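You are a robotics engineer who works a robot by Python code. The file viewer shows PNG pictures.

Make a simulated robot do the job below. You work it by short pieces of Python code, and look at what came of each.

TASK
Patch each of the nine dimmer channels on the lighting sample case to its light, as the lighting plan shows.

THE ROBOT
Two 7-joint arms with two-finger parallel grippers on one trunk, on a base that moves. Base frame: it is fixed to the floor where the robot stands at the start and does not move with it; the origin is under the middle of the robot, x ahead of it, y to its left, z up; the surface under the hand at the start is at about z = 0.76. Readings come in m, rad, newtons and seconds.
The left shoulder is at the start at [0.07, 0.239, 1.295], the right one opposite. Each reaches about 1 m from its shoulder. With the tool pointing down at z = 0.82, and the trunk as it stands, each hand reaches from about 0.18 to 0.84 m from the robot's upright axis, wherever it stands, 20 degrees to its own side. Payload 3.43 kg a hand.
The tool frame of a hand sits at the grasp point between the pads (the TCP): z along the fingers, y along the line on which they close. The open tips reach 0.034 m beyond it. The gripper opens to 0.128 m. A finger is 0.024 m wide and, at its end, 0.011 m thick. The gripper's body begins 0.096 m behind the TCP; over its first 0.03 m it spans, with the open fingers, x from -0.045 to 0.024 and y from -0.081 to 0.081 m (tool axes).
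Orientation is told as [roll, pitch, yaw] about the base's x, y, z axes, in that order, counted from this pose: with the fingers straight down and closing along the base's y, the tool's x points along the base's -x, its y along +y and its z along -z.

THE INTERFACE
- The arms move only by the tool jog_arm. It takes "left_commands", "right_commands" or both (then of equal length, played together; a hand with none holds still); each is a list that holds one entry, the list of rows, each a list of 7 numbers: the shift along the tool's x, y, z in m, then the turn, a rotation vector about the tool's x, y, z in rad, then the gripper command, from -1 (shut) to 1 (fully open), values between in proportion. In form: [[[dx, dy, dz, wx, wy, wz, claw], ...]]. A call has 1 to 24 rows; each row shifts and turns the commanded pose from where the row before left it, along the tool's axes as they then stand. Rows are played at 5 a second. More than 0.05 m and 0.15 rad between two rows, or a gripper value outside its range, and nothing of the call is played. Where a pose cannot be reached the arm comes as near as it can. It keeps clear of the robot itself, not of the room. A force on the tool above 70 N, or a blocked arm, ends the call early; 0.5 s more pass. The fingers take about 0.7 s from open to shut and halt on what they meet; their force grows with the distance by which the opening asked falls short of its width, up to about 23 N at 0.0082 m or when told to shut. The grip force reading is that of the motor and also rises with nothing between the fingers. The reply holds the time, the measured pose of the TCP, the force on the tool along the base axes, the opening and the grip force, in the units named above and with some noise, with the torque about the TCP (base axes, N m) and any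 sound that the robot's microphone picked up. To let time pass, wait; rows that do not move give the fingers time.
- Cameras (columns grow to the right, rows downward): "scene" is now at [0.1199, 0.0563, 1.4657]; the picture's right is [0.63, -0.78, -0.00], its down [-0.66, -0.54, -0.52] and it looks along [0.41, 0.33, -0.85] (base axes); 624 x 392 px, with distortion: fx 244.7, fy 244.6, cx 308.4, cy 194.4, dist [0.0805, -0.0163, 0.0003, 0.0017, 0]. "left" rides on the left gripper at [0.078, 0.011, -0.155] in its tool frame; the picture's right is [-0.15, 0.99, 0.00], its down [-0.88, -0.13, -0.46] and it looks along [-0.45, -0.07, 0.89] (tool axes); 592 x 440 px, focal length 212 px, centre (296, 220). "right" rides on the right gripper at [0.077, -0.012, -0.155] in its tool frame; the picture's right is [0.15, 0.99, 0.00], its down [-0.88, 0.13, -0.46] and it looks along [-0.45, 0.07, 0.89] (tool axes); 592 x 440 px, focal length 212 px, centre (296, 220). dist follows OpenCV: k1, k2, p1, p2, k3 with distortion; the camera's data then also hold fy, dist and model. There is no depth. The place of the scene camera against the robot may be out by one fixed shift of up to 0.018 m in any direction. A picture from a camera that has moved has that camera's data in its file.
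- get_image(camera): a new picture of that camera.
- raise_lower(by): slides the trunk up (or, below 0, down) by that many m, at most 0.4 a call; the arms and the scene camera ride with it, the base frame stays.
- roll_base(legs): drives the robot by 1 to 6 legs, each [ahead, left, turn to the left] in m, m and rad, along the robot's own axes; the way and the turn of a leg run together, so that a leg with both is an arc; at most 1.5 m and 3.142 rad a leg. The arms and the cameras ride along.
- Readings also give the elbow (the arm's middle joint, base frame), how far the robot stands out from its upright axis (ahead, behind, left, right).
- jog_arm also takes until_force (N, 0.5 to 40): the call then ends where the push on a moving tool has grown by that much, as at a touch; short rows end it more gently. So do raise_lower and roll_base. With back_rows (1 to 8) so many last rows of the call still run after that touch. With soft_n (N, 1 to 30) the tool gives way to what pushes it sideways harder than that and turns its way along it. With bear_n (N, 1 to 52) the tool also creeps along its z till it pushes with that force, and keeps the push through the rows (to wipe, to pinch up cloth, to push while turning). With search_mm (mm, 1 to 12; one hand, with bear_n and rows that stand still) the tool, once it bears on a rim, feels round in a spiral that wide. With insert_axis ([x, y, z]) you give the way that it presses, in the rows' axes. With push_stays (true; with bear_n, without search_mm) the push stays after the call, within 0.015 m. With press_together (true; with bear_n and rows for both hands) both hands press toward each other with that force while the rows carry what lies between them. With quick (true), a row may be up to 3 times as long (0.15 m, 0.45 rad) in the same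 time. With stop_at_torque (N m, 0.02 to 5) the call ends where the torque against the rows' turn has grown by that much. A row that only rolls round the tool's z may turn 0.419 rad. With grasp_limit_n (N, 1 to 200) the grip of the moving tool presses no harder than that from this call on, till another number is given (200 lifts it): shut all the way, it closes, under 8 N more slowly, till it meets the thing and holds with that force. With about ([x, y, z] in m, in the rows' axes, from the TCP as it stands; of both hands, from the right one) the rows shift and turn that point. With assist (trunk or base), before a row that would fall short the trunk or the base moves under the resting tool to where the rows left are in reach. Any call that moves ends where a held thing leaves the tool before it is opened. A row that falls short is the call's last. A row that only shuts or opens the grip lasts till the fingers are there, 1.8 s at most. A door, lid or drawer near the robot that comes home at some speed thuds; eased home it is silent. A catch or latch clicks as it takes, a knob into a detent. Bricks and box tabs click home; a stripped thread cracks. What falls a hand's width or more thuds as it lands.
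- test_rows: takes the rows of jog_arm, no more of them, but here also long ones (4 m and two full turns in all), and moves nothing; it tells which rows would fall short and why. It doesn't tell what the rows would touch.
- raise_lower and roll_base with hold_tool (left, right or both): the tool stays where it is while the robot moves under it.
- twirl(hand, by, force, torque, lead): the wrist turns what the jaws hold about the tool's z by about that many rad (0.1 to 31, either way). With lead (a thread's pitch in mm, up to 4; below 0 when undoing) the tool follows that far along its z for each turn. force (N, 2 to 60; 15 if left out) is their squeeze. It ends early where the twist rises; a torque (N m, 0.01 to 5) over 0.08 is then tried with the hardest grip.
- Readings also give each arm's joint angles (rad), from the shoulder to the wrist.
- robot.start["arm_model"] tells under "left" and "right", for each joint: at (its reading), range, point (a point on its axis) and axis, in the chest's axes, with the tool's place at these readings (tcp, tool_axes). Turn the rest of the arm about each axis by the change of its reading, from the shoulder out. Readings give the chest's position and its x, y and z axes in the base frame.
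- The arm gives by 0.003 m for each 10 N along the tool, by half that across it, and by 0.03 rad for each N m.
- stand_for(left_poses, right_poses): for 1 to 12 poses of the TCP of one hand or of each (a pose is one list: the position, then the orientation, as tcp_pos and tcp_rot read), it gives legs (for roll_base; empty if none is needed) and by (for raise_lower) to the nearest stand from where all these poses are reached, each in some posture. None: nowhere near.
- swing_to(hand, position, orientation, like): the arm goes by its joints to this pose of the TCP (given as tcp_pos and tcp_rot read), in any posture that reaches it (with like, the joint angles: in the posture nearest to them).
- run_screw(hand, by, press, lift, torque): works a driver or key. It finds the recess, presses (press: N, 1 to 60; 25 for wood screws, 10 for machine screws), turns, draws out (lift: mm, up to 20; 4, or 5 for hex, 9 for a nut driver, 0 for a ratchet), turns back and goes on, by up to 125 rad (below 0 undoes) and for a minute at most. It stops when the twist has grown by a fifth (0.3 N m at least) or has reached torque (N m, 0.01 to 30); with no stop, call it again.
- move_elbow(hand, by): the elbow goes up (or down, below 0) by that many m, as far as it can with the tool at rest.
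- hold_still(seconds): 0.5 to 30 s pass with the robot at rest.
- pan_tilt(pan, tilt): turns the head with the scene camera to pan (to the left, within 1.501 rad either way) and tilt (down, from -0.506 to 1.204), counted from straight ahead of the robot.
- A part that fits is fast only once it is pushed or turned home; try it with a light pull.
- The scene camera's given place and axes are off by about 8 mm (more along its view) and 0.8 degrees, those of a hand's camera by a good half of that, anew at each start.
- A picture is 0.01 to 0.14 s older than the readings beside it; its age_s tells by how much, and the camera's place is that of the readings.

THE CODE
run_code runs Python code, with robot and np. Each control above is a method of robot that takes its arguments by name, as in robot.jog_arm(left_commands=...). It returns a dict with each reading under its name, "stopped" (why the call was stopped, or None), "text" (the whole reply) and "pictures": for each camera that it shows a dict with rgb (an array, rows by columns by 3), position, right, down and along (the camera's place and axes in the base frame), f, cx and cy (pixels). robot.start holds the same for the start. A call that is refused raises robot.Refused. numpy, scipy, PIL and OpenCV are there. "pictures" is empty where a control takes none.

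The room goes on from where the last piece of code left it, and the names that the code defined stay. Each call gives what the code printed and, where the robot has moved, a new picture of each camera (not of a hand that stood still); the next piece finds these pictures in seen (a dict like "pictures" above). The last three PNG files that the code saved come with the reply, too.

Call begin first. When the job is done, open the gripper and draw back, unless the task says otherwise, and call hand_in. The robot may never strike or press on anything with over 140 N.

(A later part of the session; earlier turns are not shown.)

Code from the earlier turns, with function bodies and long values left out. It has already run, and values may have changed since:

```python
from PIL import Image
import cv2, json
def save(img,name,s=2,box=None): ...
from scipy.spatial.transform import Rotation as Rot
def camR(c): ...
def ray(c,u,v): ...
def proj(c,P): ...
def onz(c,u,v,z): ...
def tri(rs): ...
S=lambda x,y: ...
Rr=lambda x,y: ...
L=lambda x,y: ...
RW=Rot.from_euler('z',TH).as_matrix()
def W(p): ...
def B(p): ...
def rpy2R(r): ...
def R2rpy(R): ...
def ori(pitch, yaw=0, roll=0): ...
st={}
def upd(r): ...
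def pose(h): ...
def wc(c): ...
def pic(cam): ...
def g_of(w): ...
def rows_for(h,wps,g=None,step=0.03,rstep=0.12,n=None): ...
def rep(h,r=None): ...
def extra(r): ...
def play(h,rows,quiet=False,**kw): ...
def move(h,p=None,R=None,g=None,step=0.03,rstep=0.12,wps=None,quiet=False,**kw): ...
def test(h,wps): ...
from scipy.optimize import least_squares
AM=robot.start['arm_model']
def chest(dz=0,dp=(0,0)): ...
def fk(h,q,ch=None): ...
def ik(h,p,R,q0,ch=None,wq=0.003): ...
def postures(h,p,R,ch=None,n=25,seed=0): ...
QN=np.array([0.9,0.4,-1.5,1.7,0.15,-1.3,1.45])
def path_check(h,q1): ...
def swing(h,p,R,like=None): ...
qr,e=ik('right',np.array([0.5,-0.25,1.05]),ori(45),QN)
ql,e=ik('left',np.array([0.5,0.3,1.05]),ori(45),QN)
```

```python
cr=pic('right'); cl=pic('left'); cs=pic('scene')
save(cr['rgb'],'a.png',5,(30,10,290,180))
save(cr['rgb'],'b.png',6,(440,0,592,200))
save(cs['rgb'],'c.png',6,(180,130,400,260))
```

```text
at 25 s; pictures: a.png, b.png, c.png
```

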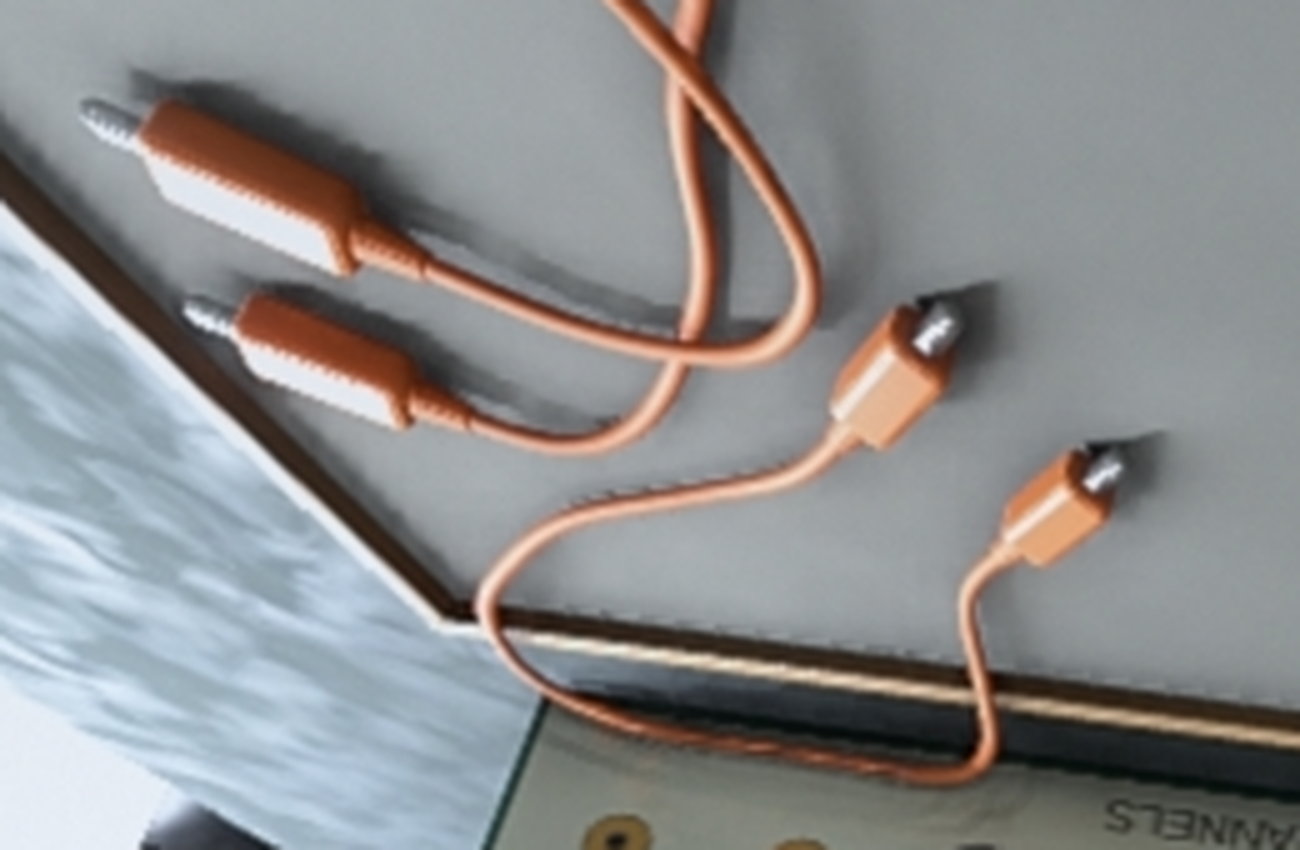

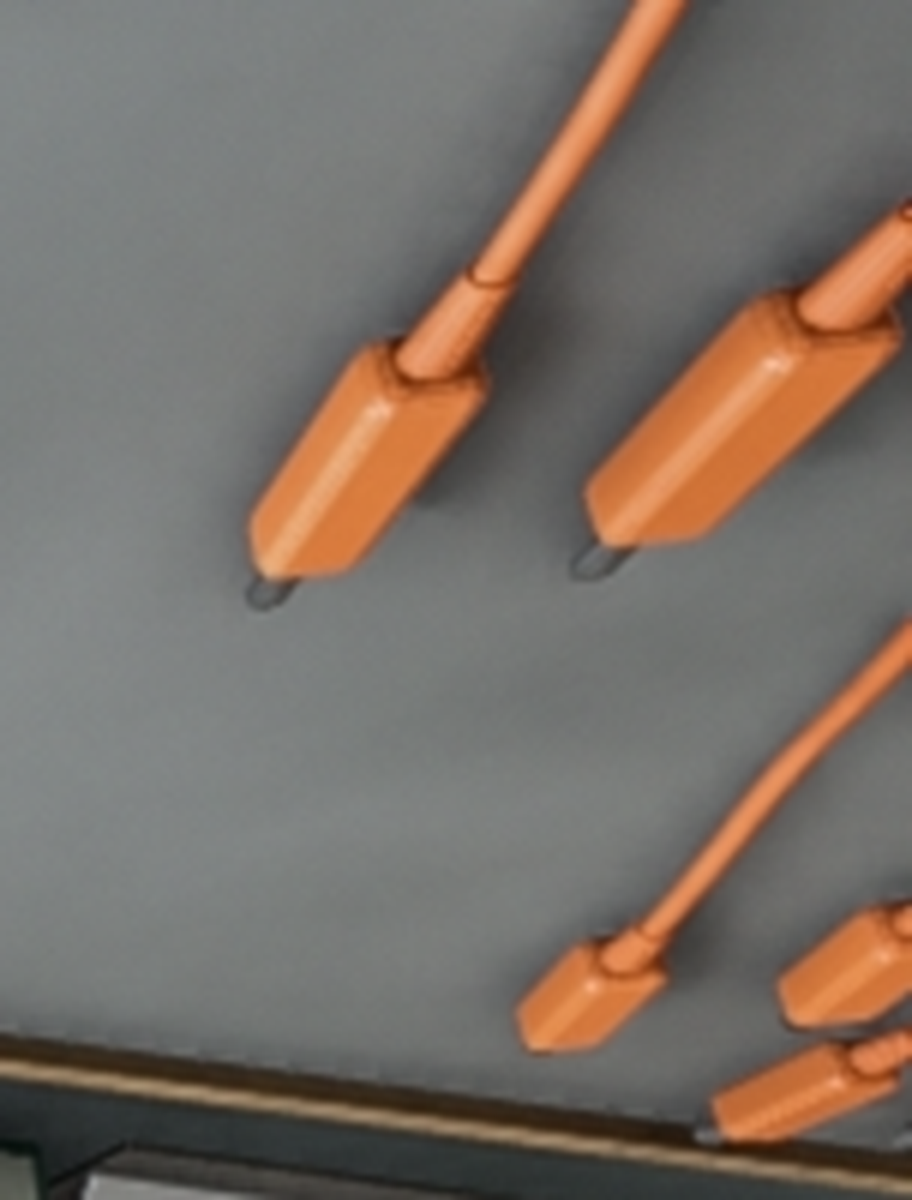

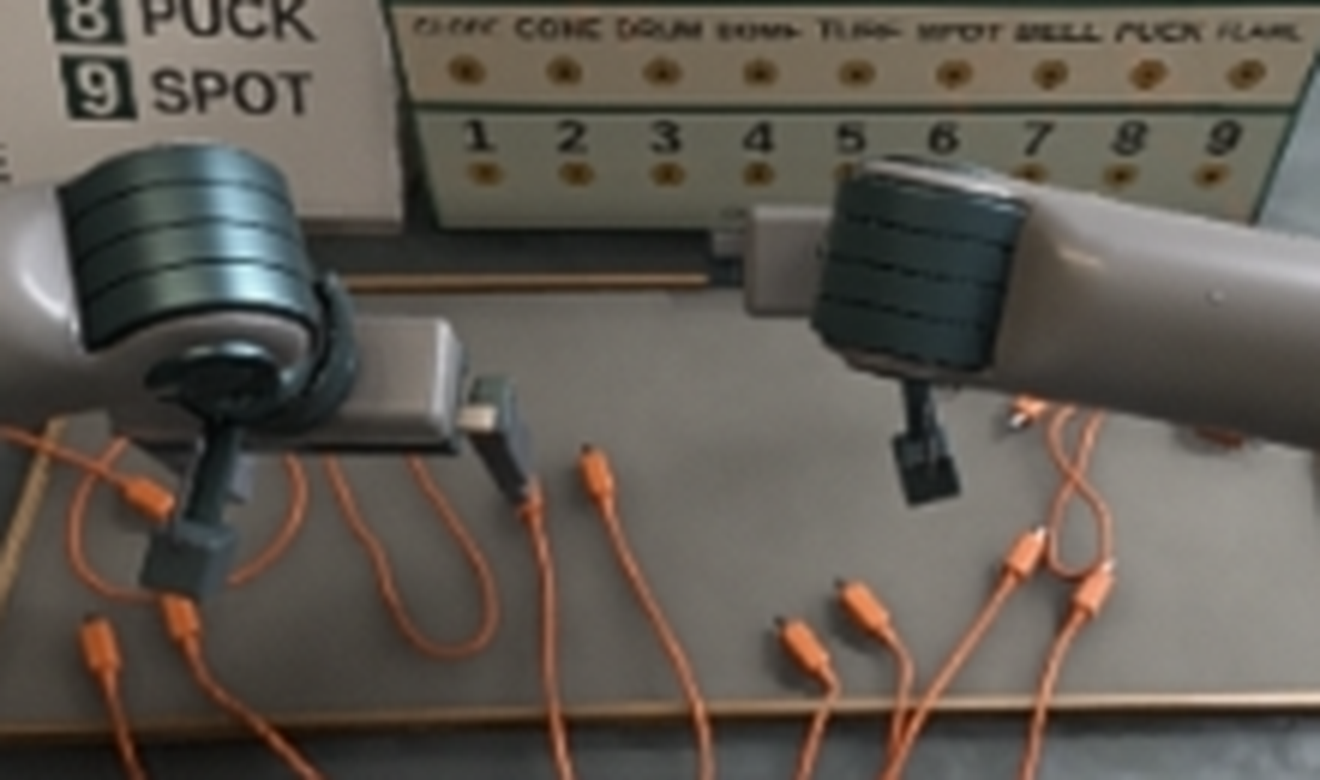

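```python
def oriz(pitch,yaw=0,spin=0): return ori(pitch,yaw)@Rot.from_euler('z',spin,degrees=True).as_matrix()
views={'left':[],'right':[]}
def snap(h,k=3):
    robot.hold_still(seconds=0.5)
    ims=[];ps=[];Rs=[]
    for i in range(k):
        c=pic(h); ims.append(c['rgb'].astype(float)); p,R=pose(h); ps.append(p); Rs.append(R)
    c['rgb']=np.clip(np.mean(ims,0)+.5,0,255).astype(np.uint8); c['p']=np.mean(ps,0); c['R']=Rot.from_matrix(np.array(Rs)).mean().as_matrix(); c['h']=h
    c['sd']=np.std(ps,0)
    return c
r=move('left',(0.50,0.42,0.98),ori(45))
VP=[((0.69,-0.05,0.90),(45,0,0)),((0.69,-0.05,0.96),(45,0,0)),((0.68,-0.18,0.94),(60,0,0)),((0.68,-0.2,0.92),(45,-20,0)),((0.67,-0.15,0.93),(45,25,0)),
    ((0.66,-0.05,0.95),(55,0,35)),((0.66,0.02,0.95),(55,0,-35)),((0.69,0.1,0.93),(50,20,0)),((0.69,0.1,0.97),(35,0,0)),((0.58,0.0,0.98),(65,0,0))]
for p,o in VP:
    r=move('right',p,oriz(*o),quiet=True)
    c=snap('right'); views['right'].append(c); print(c['p'],c['sd'],r['stopped'])
def sheet(ims,name,cols=3,s=1):
    ims=[np.asarray(i) for i in ims]; h=max(i.shape[0] for i in ims); w=max(i.shape[1] for i in ims)
    rows=-(-len(ims)//cols); out=np.zeros((rows*h,cols*w,3),np.uint8)
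    for k,i in enumerate(ims): out[(k//cols)*h:(k//cols)*h+i.shape[0],(k%cols)*w:(k%cols)*w+i.shape[1]]=i
    save(out,name,s)
sheet([c['rgb'][:320] for c in views['right']],'a.png')
```

```text
>> ["left joints allow a turn about the tool's z of: [4.363, -1.92]"]
left pos [0.5006 0.4222 0.9787] z [ 0.7047 -0.0065 -0.7095] y [ 0.0028  1.     -0.0064] F [ 0.1 -0.6  0. ] w 0.128 gf 0.1 elbow [0.098 0.653 1.234]
[ 0.6912 -0.0493  0.9039] [0. 0. 0.] None
[ 0.6893 -0.0513  0.9576] [0. 0. 0.] None
[ 0.6799 -0.1799  0.9433] [0. 0. 0.] None
[ 0.6798 -0.2004  0.9194] [0. 0. 0.] None
[ 0.6708 -0.1474  0.9272] [0. 0. 0.] None
[ 0.6584 -0.0521  0.9505] [0. 0. 0.] None
[0.6619 0.0197 0.9499] [0. 0. 0.] None
[0.6872 0.0987 0.9311] [0. 0. 0.] None
[0.6926 0.1018 0.9692] [0. 0. 0.] None
[ 0.5806 -0.0009  0.981 ] [0. 0. 0.] None
at 50 s; pictures: scene, right, left, a.png
```

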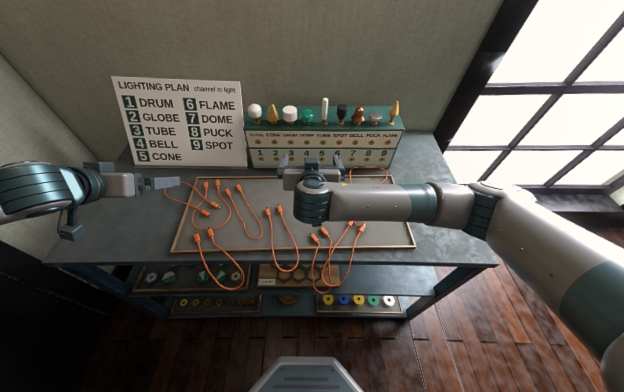

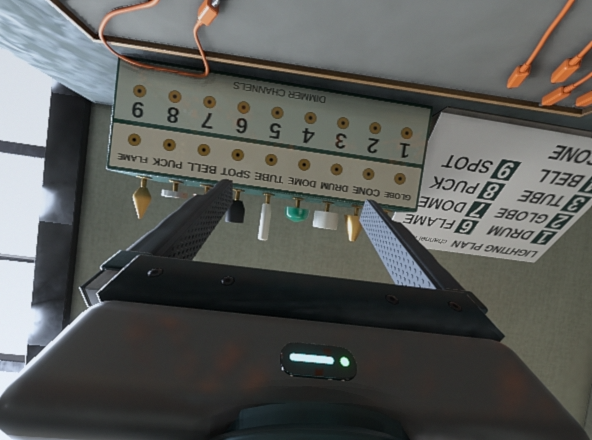

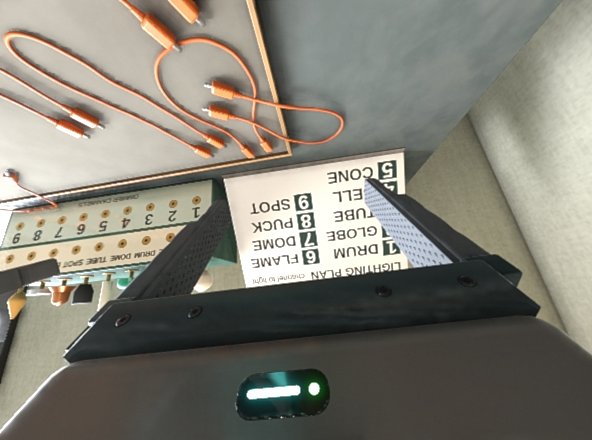

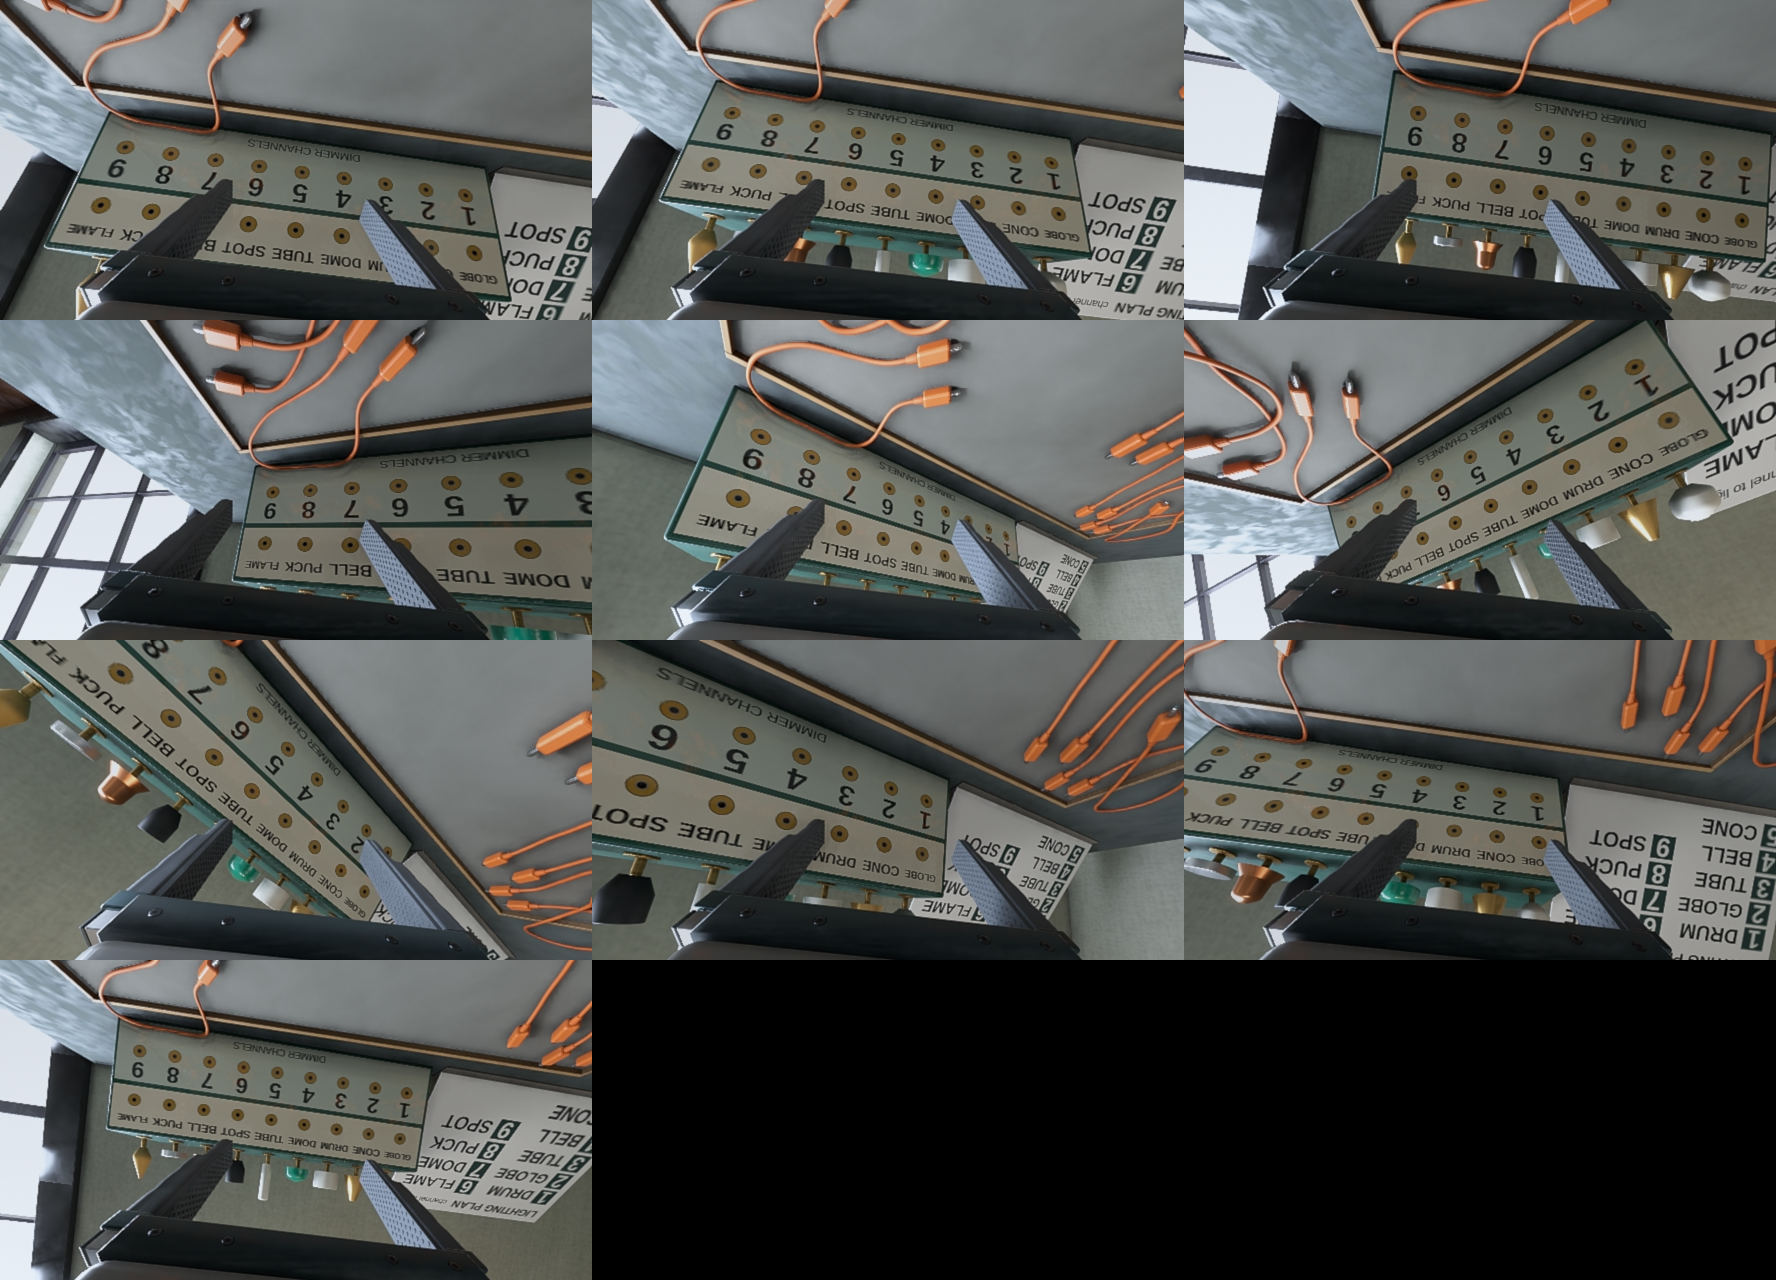

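```python
r=move('right',(0.50,-0.42,0.98),ori(45))
VPL=[((0.62,0.15,0.98),(45,0,0)),((0.69,0.05,0.90),(45,0,0)),((0.69,0.05,0.96),(45,0,0)),((0.68,0.15,0.94),(60,0,0)),((0.68,0.15,0.92),(45,20,0)),((0.67,0.1,0.93),(45,-25,0)),
    ((0.66,0.0,0.95),(55,0,-35)),((0.66,-0.02,0.95),(55,0,35)),((0.69,-0.12,0.93),(50,-20,0)),((0.69,-0.12,0.97),(35,0,0)),((0.58,0.0,0.98),(65,0,0))]
for p,o in VPL:
    r=move('left',p,oriz(*o),quiet=True)
    c=snap('left'); views['left'].append(c); print(c['p'],r['stopped'])
sheet([c['rgb'][:320] for c in views['left']],'a.png')
for h in views:
    for c in views[h][:4]:
        print(h,c['R'].T@(c['position']-c['p']),Rot.from_matrix(c['R'].T@camR(c)).as_rotvec())
```

```text
>> ["right joints allow a turn about the tool's z of: [1.745, -4.538]"]
right pos [ 0.499  -0.4173  0.9796] z [ 0.7097  0.0005 -0.7046] y [-0.0021  1.     -0.0014] F [ 0.6 -0.5  0.3] w 0.128 gf 0.1 elbow [ 0.104 -0.655  1.236]
[0.6185 0.148  0.9786] None
[0.69   0.0544 0.9007] None
[0.6898 0.0479 0.9598] None
[0.681  0.1505 0.9413] None
[0.681  0.1508 0.9196] None
[0.669  0.0991 0.9285] None
[0.6581 0.0004 0.9517] None
[ 0.6632 -0.0211  0.9506] None
[ 0.6871 -0.1199  0.9289] None
[ 0.6918 -0.1174  0.9725] None
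[ 0.5799 -0.004   0.9789] None
left [ 0.077   0.0122 -0.1532] [-0.3527 -0.4054  1.6826]
left [ 0.0775  0.009  -0.1536] [-0.3514 -0.4058  1.6813]
left [ 0.0777  0.0106 -0.1534] [-0.3503 -0.4063  1.6808]
left [ 0.0762  0.0115 -0.1546] [-0.3507 -0.4043  1.6807]
right [ 0.0778 -0.0137 -0.1539] [-0.3914 -0.3365  1.3917]
right [ 0.078  -0.0141 -0.1551] [-0.3896 -0.3338  1.3969]
right [ 0.0775 -0.0142 -0.1555] [-0.3879 -0.3361  1.395 ]
right [ 0.0791 -0.0111 -0.1529] [-0.3895 -0.3372  1.3947]
at 81 s; pictures: scene, right, left, a.png
```

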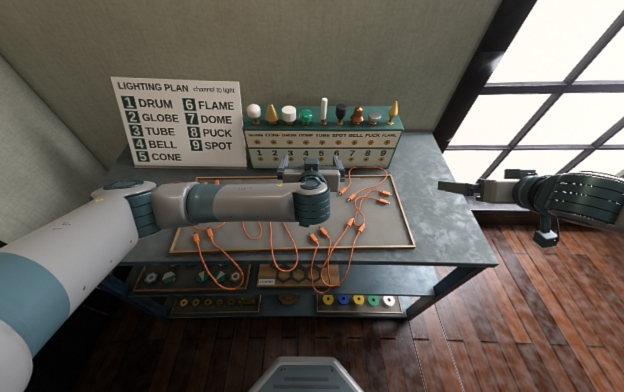

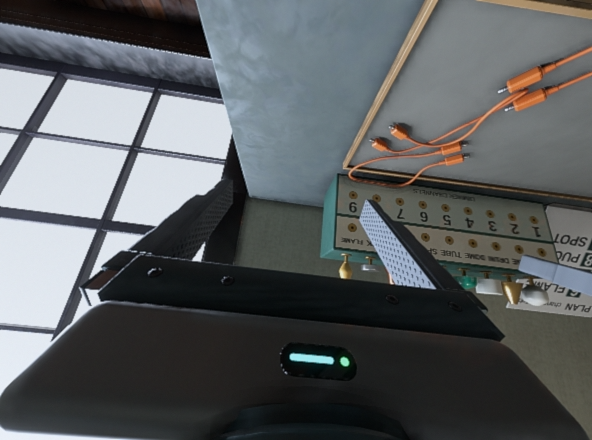

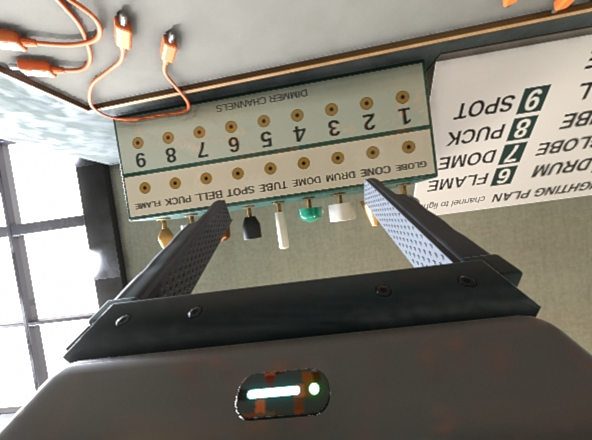

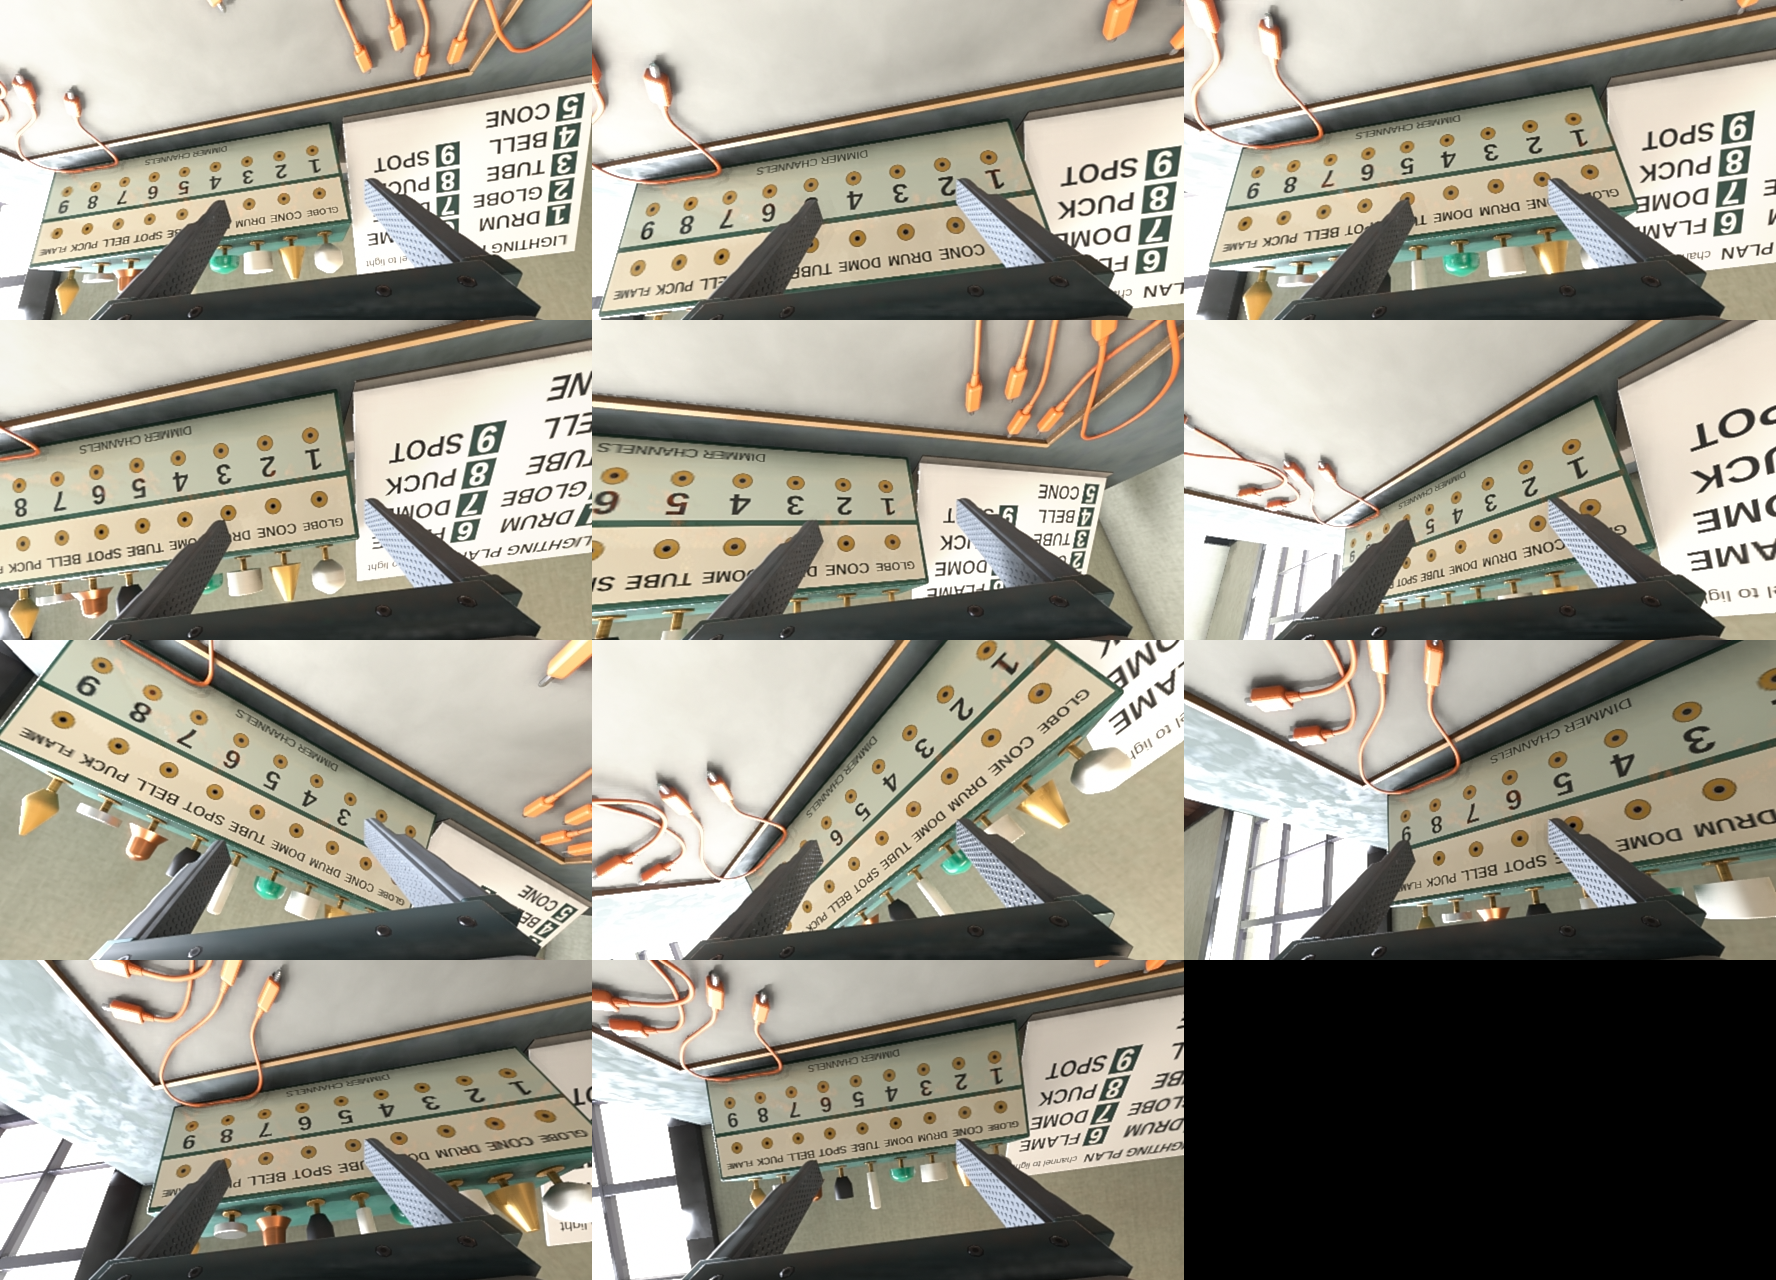

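```python
from scipy import ndimage as ndi
NOM={}
for h in views:
    NOM[h]=(np.mean([c['R'].T@(c['position']-c['p']) for c in views[h]],0),Rot.from_matrix(np.array([c['R'].T@camR(c) for c in views[h]])).mean().as_matrix())
    print(h,NOM[h][0],NOM[h][1].T)
def grid(g):
    u,v,z,yaw,pit,dz=g
    return np.array([[u+(i-4)*pit*np.sin(yaw),v-(i-4)*pit*np.cos(yaw),z+r*dz] for r in(0,1) for i in range(9)])
G=np.array([0.764,-0.047,0.822,0,0.056,0.08])
OFF={'left':np.zeros(6),'right':np.zeros(6)}
def corr(c,off=None):
    off=OFF[c['h']] if off is None else off
    R=camR(c); d=dict(c); d['position']=c['position']+R@off[:3]; R2=R@Rot.from_rotvec(off[3:]).as_matrix()
    d['right'],d['down'],d['along']=R2.T; return d
def holes(c,pts,win=9):
    im=c['rgb'].astype(float); g=im[...,0]*.5+im[...,1]*.5; out=[]
    yel=(im[...,0]-im[...,2])/(im.sum(2)+1)
    cc=corr(c); uv=proj(cc,pts)
    for k,(u,v) in enumerate(uv):
        if not(12<u<580 and 12<v<290): continue
        dist=(pts[k]-cc['position'])@cc['along']; rad=0.011*c['f']/dist
        x0,y0=int(u)-win,int(v)-win
        x0=max(x0,3);y0=max(y0,3)
        sc=(ndi.gaussian_filter(yel,rad*.5)-0.0)*(ndi.gaussian_filter(g,rad*.45)-ndi.gaussian_filter(g,rad*.15))
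        sub=sc[y0:y0+2*win+1,x0:x0+2*win+1]; j,i=np.unravel_index(sub.argmax(),sub.shape); x,y=x0+i,y0+j
        if sub.max()<2.0: continue
        yy,xx=np.mgrid[y-6:y+7,x-6:x+7]
        if xx.min()<0 or xx.max()>591 or yy.min()<0: continue
        rr=np.hypot(xx-x,yy-y); ring=(rr>rad*.4)&(rr<rad*.6+.3)
        if ring.sum()<4 or np.percentile(yel[yy,xx][ring],10)<0.12: continue
        lvl=np.median(g[yy,xx][ring]); w=np.clip(lvl*.9-g[yy,xx],0,None)*(rr<rad*.5+.3)
        out.append((k,(w*xx).sum()/w.sum(),(w*yy).sum()/w.sum()))
    return out
allv=views['left']+views['right']
def fit(pp=None):
    global G
    obs=[holes(c,grid(G)) for c in allv]
    def f(x):
        P=grid(x[:6]); res=[]
        for c,o in zip(allv,obs):
            if not o: continue
            o=np.array(o); cc=corr(c,x[6:12] if c['h']=='left' else x[12:18])
            res.append((proj(cc,P[o[:,0].astype(int)])-o[:,1:]-(x[18:20] if pp else 0)).ravel())
        return np.concatenate(res)
    s=least_squares(f,np.r_[G,OFF['left'],OFF['right'],0,0],loss='soft_l1',f_scale=.4,x_scale=1e-3)
    G=s.x[:6];OFF['left']=s.x[6:12];OFF['right']=s.x[12:18]
    print(len(s.fun)//2,'med',np.median(abs(s.fun)),'rms',s.fun.std(),s.x)
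    return obs
for i in range(2): obs=fit()
obs=fit(True)
```

```text
left [ 0.0772  0.0106 -0.1535] [[-0.1455  0.9894  0.0004]
 [-0.8805 -0.1293 -0.4561]
 [-0.4512 -0.0667  0.8899]]
right [ 0.0783 -0.0129 -0.1547] [[ 0.1473  0.9891 -0.0008]
 [-0.8805  0.1308 -0.4556]
 [-0.4505  0.0678  0.8902]]
304 med 0.2744398833904995 rms 0.47157669085277554 [ 0.7703 -0.0475  0.8148  0.015   0.0571  0.0801 -0.0008  0.0012  0.0025 -0.0039  0.0094  0.005  -0.0012  0.0021 -0.0054 -0.0069 -0.0041 -0.0037  0.
  0.    ]
313 med 0.2698591396593599 rms 0.4757165374946449 [ 0.7704 -0.0475  0.8148  0.0149  0.0571  0.0801 -0.0008  0.0013  0.0025 -0.0039  0.0093  0.005  -0.0009  0.002  -0.0056 -0.0075 -0.0053 -0.0039  0.
  0.    ]
313 med 0.25611877640328373 rms 0.45888642264886426 [ 0.7705 -0.0477  0.8149  0.0144  0.0571  0.0801 -0.001   0.0005  0.003   0.0008  0.0085  0.0054 -0.0015  0.0013 -0.0051 -0.0025 -0.005  -0.0038  0.2481
  1.6645]
at 81 s; pictures: none, as the robot has not moved
```

```python
obs=fit()
import matplotlib
matplotlib.use('Agg')
```

```text
313 med 0.2698564481579524 rms 0.4757268216851267 [ 0.7704 -0.0475  0.8148  0.0149  0.0571  0.0801 -0.0008  0.0013  0.0025 -0.0039  0.0093  0.005  -0.0009  0.002  -0.0056 -0.0075 -0.0053 -0.0039  0.
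  0.    ]
Traceback (most recent call last):
  File "code13", line 3, in <module>
    import matplotlib
ModuleNotFoundError: No module named 'matplotlib'
at 81 s; pictures: none, as the robot has not moved
```

```python
P=grid(G)
for c,o in zip(allv,obs):
    o=np.array(o); e=proj(corr(c),P[o[:,0].astype(int)])-o[:,1:]
    print(c['h'],len(o),e.mean(0).round(2),e.std(0).round(2),c['age_s'])
E=np.zeros((18,2));N=np.zeros(18)
for c,o in zip(allv,obs):
    o=np.array(o); k=o[:,0].astype(int); e=proj(corr(c),P[k])-o[:,1:]; E[k]+=e-e.mean(0);N[k]+=1
print((E/N[:,None]).T.round(2))
def tcp_from_cam(c):
    t,Rn=NOM[c['h']]; R=camR(c)@Rn.T; return c['position']-R@t,R
for c,(p,o) in zip(views['left'],VPL):
    pc,Rc=tcp_from_cam(c); print((pc-p)*1000,(c['p']-pc)*1000,Rot.from_matrix(Rc@oriz(*o).T).as_rotvec()*1000,Rot.from_matrix(c['R']@Rc.T).as_rotvec()*1000)
```

```text
left 17 [-0.51  0.09] [0.08 0.07] 0.035
left 15 [0.5 0.1] [0.29 0.05] 0.038
left 17 [0.06 0.16] [0.19 0.1 ] 0.024
left 16 [ 0.34 -0.61] [0.14 0.09] 0.044
left 10 [-1.07  0.07] [0.31 0.16] 0.03
left 11 [-0.29 -0.27] [0.43 0.16] 0.034
left 17 [ 0.12 -0.17] [0.18 0.14] 0.039
left 13 [0.22 0.36] [0.13 0.11] 0.044
left 12 [-0.33 -0.21] [0.22 0.14] 0.047
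left 17 [ 0.1  -0.05] [0.13 0.09] 0.034
left 18 [-0.07  0.4 ] [0.07 0.03] 0.054
right 16 [-0.23 -0.09] [0.17 0.41] 0.043
right 18 [0.51 0.22] [0.21 0.04] 0.029
right 18 [-0.09 -0.78] [0.14 0.17] 0.049
right 12 [-1.1  -0.28] [0.26 0.17] 0.035
right 11 [0.14 0.27] [0.1  0.13] 0.039
right 16 [ 1.16 -0.73] [0.25 0.12] 0.027
right 14 [0.74 0.51] [0.14 0.21] 0.032
right 12 [-0.29  0.06] [0.14 0.1 ] 0.052
right 15 [-0.68  0.22] [0.14 0.09] 0.038
right 18 [-0.01  0.2 ] [0.1 0.2] 0.042
[[ 0.1   0.07  0.08  0.03  0.01 -0.04 -0.03 -0.05 -0.03 -0.12 -0.13 -0.07 -0.07 -0.04  0.06  0.04  0.1   0.12]
 [ 0.07  0.05  0.06  0.03  0.01 -0.02 -0.07 -0.08 -0.1   0.11  0.09  0.05  0.05 -0.01 -0.03 -0.04 -0.14 -0.12]]
[-1.1182 -0.1721 -1.1601] [-0.4177 -1.8365 -0.2399] [ 5.2127 -2.9868 -0.8146] [-2.3884  1.3817 -0.7991]
[-0.2841  2.8644  0.7302] [ 0.2806  1.5517 -0.0302] [ 0.0328 -1.3663  2.3767] [-0.7394  0.7627 -0.5289]
[-0.5033 -2.1491 -0.5003] [0.2791 0.0498 0.3003] [-0.2842  0.0663  2.5881] [ 0.2833  0.3323 -0.0325]
[0.5869 1.6267 2.7184] [ 0.461  -1.0905 -1.4184] [ 0.4566 -3.2509  2.0159] [ 0.044  -0.5512 -1.5934]
[ 0.2542  1.1996 -0.5677] [ 0.7781 -0.4404  0.1677] [0.1604 1.1645 1.103 ] [0.0256 0.3914 1.0934]
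[-1.505   0.3255 -0.8241] [ 0.4707 -1.1935 -0.6759] [ 0.2944 -2.7376 -9.1188] [1.8014 2.1837 2.1304]
[-1.7448 -1.1177  1.5246] [-0.1553  1.5458  0.1754] [-4.9167  3.0989  2.5886] [ 1.6665 -3.0199 -0.3162]
[ 2.3789 -0.949  -0.6705] [ 0.8439 -0.1442  1.2705] [ 5.2583 -1.255   0.2005] [-0.5968 -0.3915 -1.3481]
[-0.6693 -0.6021 -1.386 ] [-2.266   0.6556  0.286 ] [-5.1571  1.7086  3.1592] [ 4.1753 -0.6338  2.9287]
[2.8256 1.2842 2.6615] [-1.008   1.3403 -0.1615] [-1.314   1.0023 -2.3168] [-0.3236  0.8642  0.7264]
[-0.218  -3.66   -1.1598] [ 0.1271 -0.3005  0.0598] [ 0.1758  4.134  -2.1088] [-1.0265 -2.6682 -1.1457]
at 81 s; pictures: none, as the robot has not moved
```

```python
def fit2():
    global G
    n=len(allv)
    def f(x):
        P=grid(x[:6]); res=[]
        for i,(c,o) in enumerate(zip(allv,obs)):
            o=np.array(o); d=x[18+6*i:24+6*i]; cc=corr(c,(x[6:12] if c['h']=='left' else x[12:18])+d)
            res.append((proj(cc,P[o[:,0].astype(int)])-o[:,1:]).ravel()/0.1); res.append(d/np.array([.0005]*3+[.0015]*3))
        return np.concatenate(res)
    s=least_squares(f,np.r_[G,OFF['left'],OFF['right'],np.zeros(6*n)],loss='soft_l1',f_scale=2,x_scale=1e-3)
    G=s.x[:6];OFF['left']=s.x[6:12];OFF['right']=s.x[12:18]
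    print(s.fun.std(),s.x[:18],s.x[18:].reshape(-1,6).std(0)); 
    print(np.sqrt(np.diag(np.linalg.inv(s.jac.T@s.jac)))[:18]*1000)
fit2()
r=move('left',(0.55,0.25,0.98),ori(45),quiet=True)
r=move('right',(0.58,-0.05,0.90),ori(45),g=g_of(0.03))
print(test('left',[((0.52,0.06,0.99),ori(50,-80))]))
```

```text
0.46765751507371595 [ 0.7711 -0.0472  0.8145  0.0152  0.0571  0.0803 -0.0006  0.0028  0.0036  0.0015  0.0096  0.0044 -0.0013  0.0032 -0.0046 -0.0034 -0.0036 -0.0022] [0.0006 0.0004 0.0003 0.0008 0.0009 0.0008]
[0.6245 0.4661 0.6463 0.9904 0.0734 0.1062 0.4508 0.5706 0.6763 0.6168 1.0529 0.5456 0.4633 0.584  0.6746 0.6706 1.0666 0.5621]
  >> ["right joints allow a turn about the tool's z of: [2.618, -5.411]"]
right pos [ 0.5793 -0.0503  0.9001] z [ 0.7075 -0.0012 -0.7067] y [-0.0004  1.     -0.0021] F [-0.5 -1.3 -0.7] w 0.0297 gf 0.0 elbow [ 0.352 -0.383  1.082]
every row is in reach
at 87 s; pictures: scene, right, left
```

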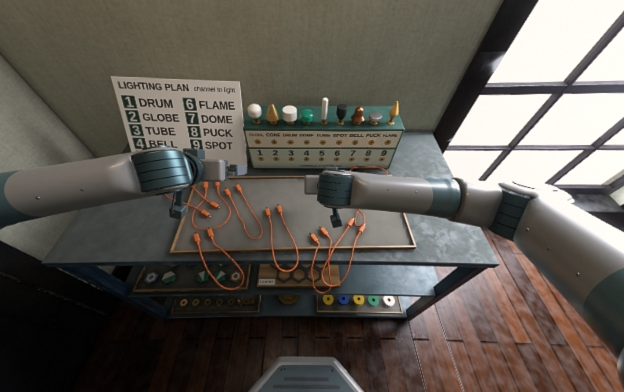

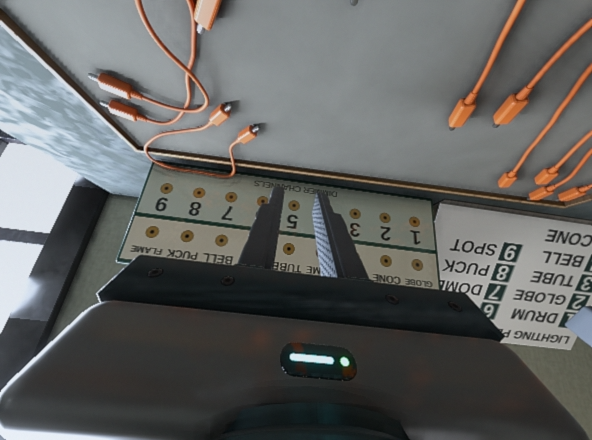

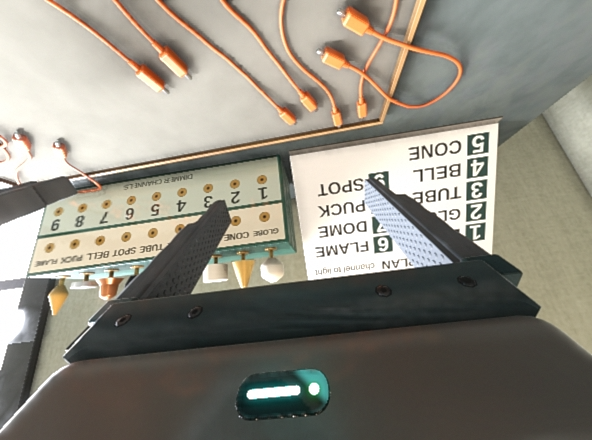

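```python
def cam(h,k=2):
    c=snap(h,k); cc=corr(c); cc['p2'],cc['R2']=tcp_from_cam(c); return cc
r=move('left',wps=[((0.6,0.2,0.98),ori(50,-85)),((0.61,0.08,0.945),ori(45,-85))])
cl=cam('left'); cr=cam('right')
def draw(c,segs,s=4,box=None,name=None,pts=None,col=(0,255,0)):
    box=box or (0,0,c['rgb'].shape[1],c['rgb'].shape[0])
    im=Image.fromarray(c['rgb']).crop(box); im=np.array(im.resize((int(im.width*s),int(im.height*s)),Image.LANCZOS))
    T=lambda P:((proj(c,P)-np.array(box[:2])+.5)*s-.5)
    for sg in segs:
        q=T(np.array(sg)); 
        if np.abs(q).max()<1e4: cv2.polylines(im,[(q*16).astype(np.int32)],False,col,1,cv2.LINE_AA,4)
    if pts is not None:
        for q in T(np.array(pts)):
            if np.abs(q).max()<1e4: cv2.drawMarker(im,tuple(int(round(x)) for x in q),(255,0,255),cv2.MARKER_CROSS,9,1)
    if name: Image.fromarray(im).save(name)
    return im
p,R=cr['p2'],cr['R2']
segs=[[p+R@np.array([x,y,z]) for x,z in[(-.012,-.05),(-.012,.034),(.012,.034),(.012,-.05)]] for y in(0.026,)]
q=proj(cl,p)[0]; print(q)
im=draw(cl,segs,6,(int(q[0])-120,int(q[1])-60,int(q[0])+60,int(q[1])+100),'a.png',[p])
segs=[[p+R@np.array([x,y,z]) for x,z in[(-.012,-.05),(-.012,.034),(.012,.034),(.012,-.05)]] for y in(0.015,-0.015)]
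im=draw(cr,segs,7,(230,160,380,290),'b.png',[p])
```

```text
>> ["left joints allow a turn about the tool's z of: [2.094, -4.538]"]
left pos [0.6125 0.0794 0.9456] z [ 0.0597 -0.7093 -0.7024] y [ 0.9961  0.088  -0.0042] F [ 0.1  0.6 -0.3] w 0.128 gf 0.1 elbow [0.352 0.472 1.191]
[268.542  217.7713]
at 93 s; pictures: scene, left, a.png, b.png
```

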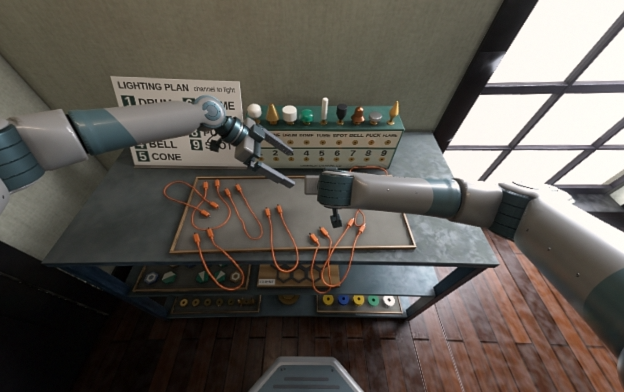

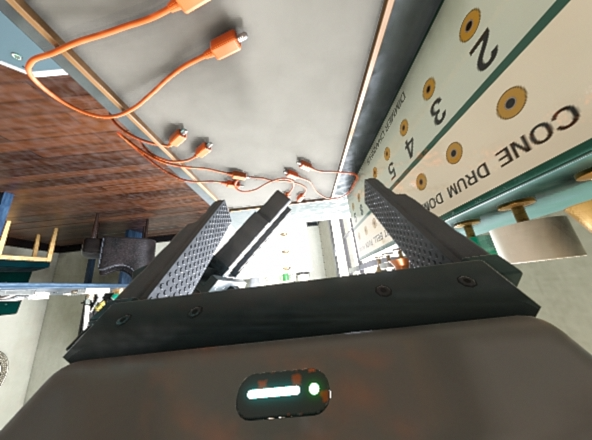

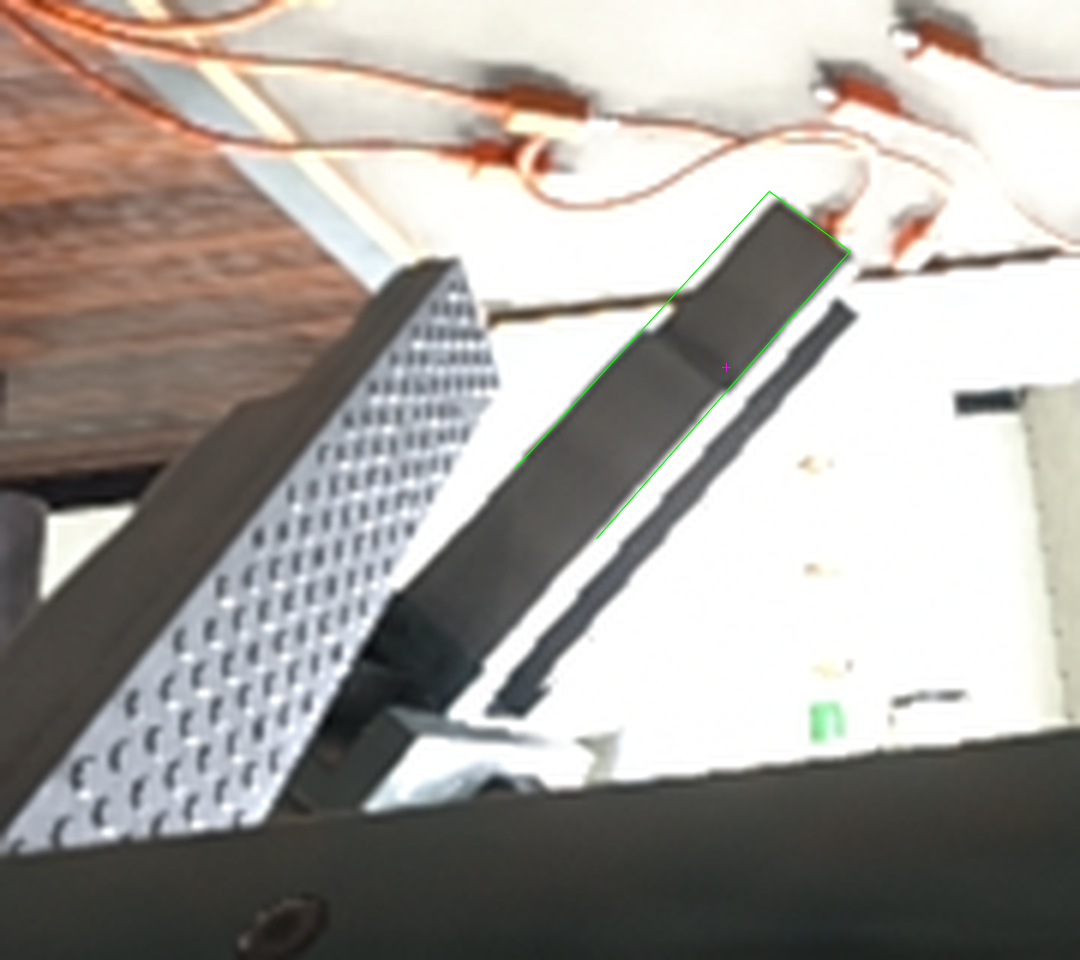

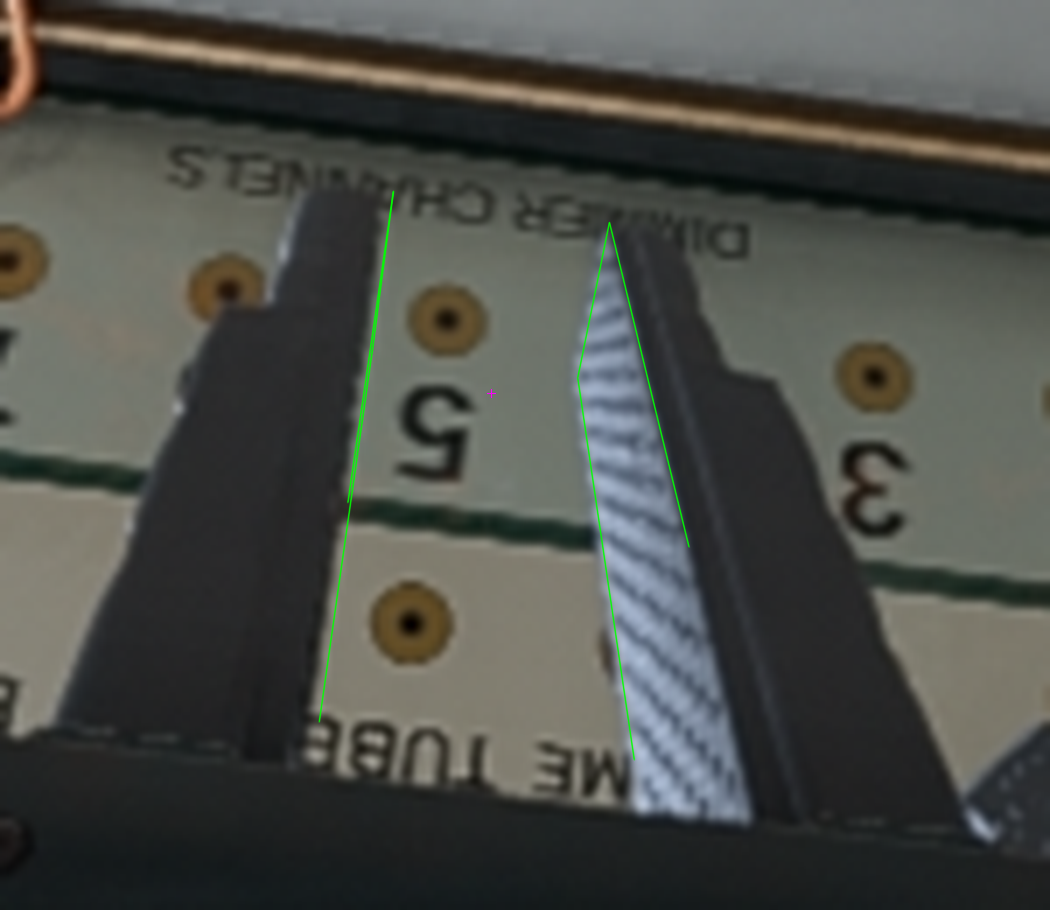

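```python
r=move('right',(0.50,-0.35,0.98),ori(45),g=1,quiet=True)
def top(c,z,ur,vr,res=0.001,name=None,gridstep=0.05):
    us=np.arange(ur[1],ur[0],-res); vs=np.arange(vr[1],vr[0],-res)
    U,V=np.meshgrid(us,vs,indexing='ij'); P=np.c_[U.ravel(),V.ravel(),np.full(U.size,z)]
    q=proj(c,P); q[((P-c['position'])@c['along'])<0.02]=-10
    im=cv2.remap(c['rgb'],q[:,0].reshape(U.shape).astype(np.float32),q[:,1].reshape(U.shape).astype(np.float32),cv2.INTER_CUBIC)
    if gridstep:
        for u in np.arange(np.ceil(ur[0]/gridstep)*gridstep,ur[1],gridstep):
            y=int(round((ur[1]-u)/res)); cv2.putText(im,'%.2f'%u,(2,y+4),0,.4,(255,255,0),1,cv2.LINE_AA)
            for v in np.arange(np.ceil(vr[0]/gridstep)*gridstep,vr[1],gridstep):
                cv2.drawMarker(im,(int(round((vr[1]-v)/res)),y),(0,255,255),cv2.MARKER_CROSS,5,1)
        for v in np.arange(np.ceil(vr[0]/gridstep)*gridstep,vr[1],gridstep):
            cv2.putText(im,'%.2f'%v,(int((vr[1]-v)/res)-15,12),0,.4,(255,255,0),1,cv2.LINE_AA)
    if name: Image.fromarray(im).save(name)
    return im
pv=[]
for p,o in [((0.58,0.05,0.84),(20,-85)),((0.60,0.12,0.83),(15,0)),((0.60,0.12,0.83),(0,45))]:
    r=move('left',wps=[((p[0],p[1],0.87),ori(*o)),(p,ori(*o))],quiet=True); pv.append(cam('left'))
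sheet([c['rgb'][:300] for c in pv],'a.png',cols=1,s=1.5)
sheet([top(c,0.77,(0.5,0.62),(0.05,0.2),0.0003,gridstep=.02) for c in pv],'b.png',cols=3)
```

```text
at 106 s; pictures: scene, right, left, a.png, b.png
```

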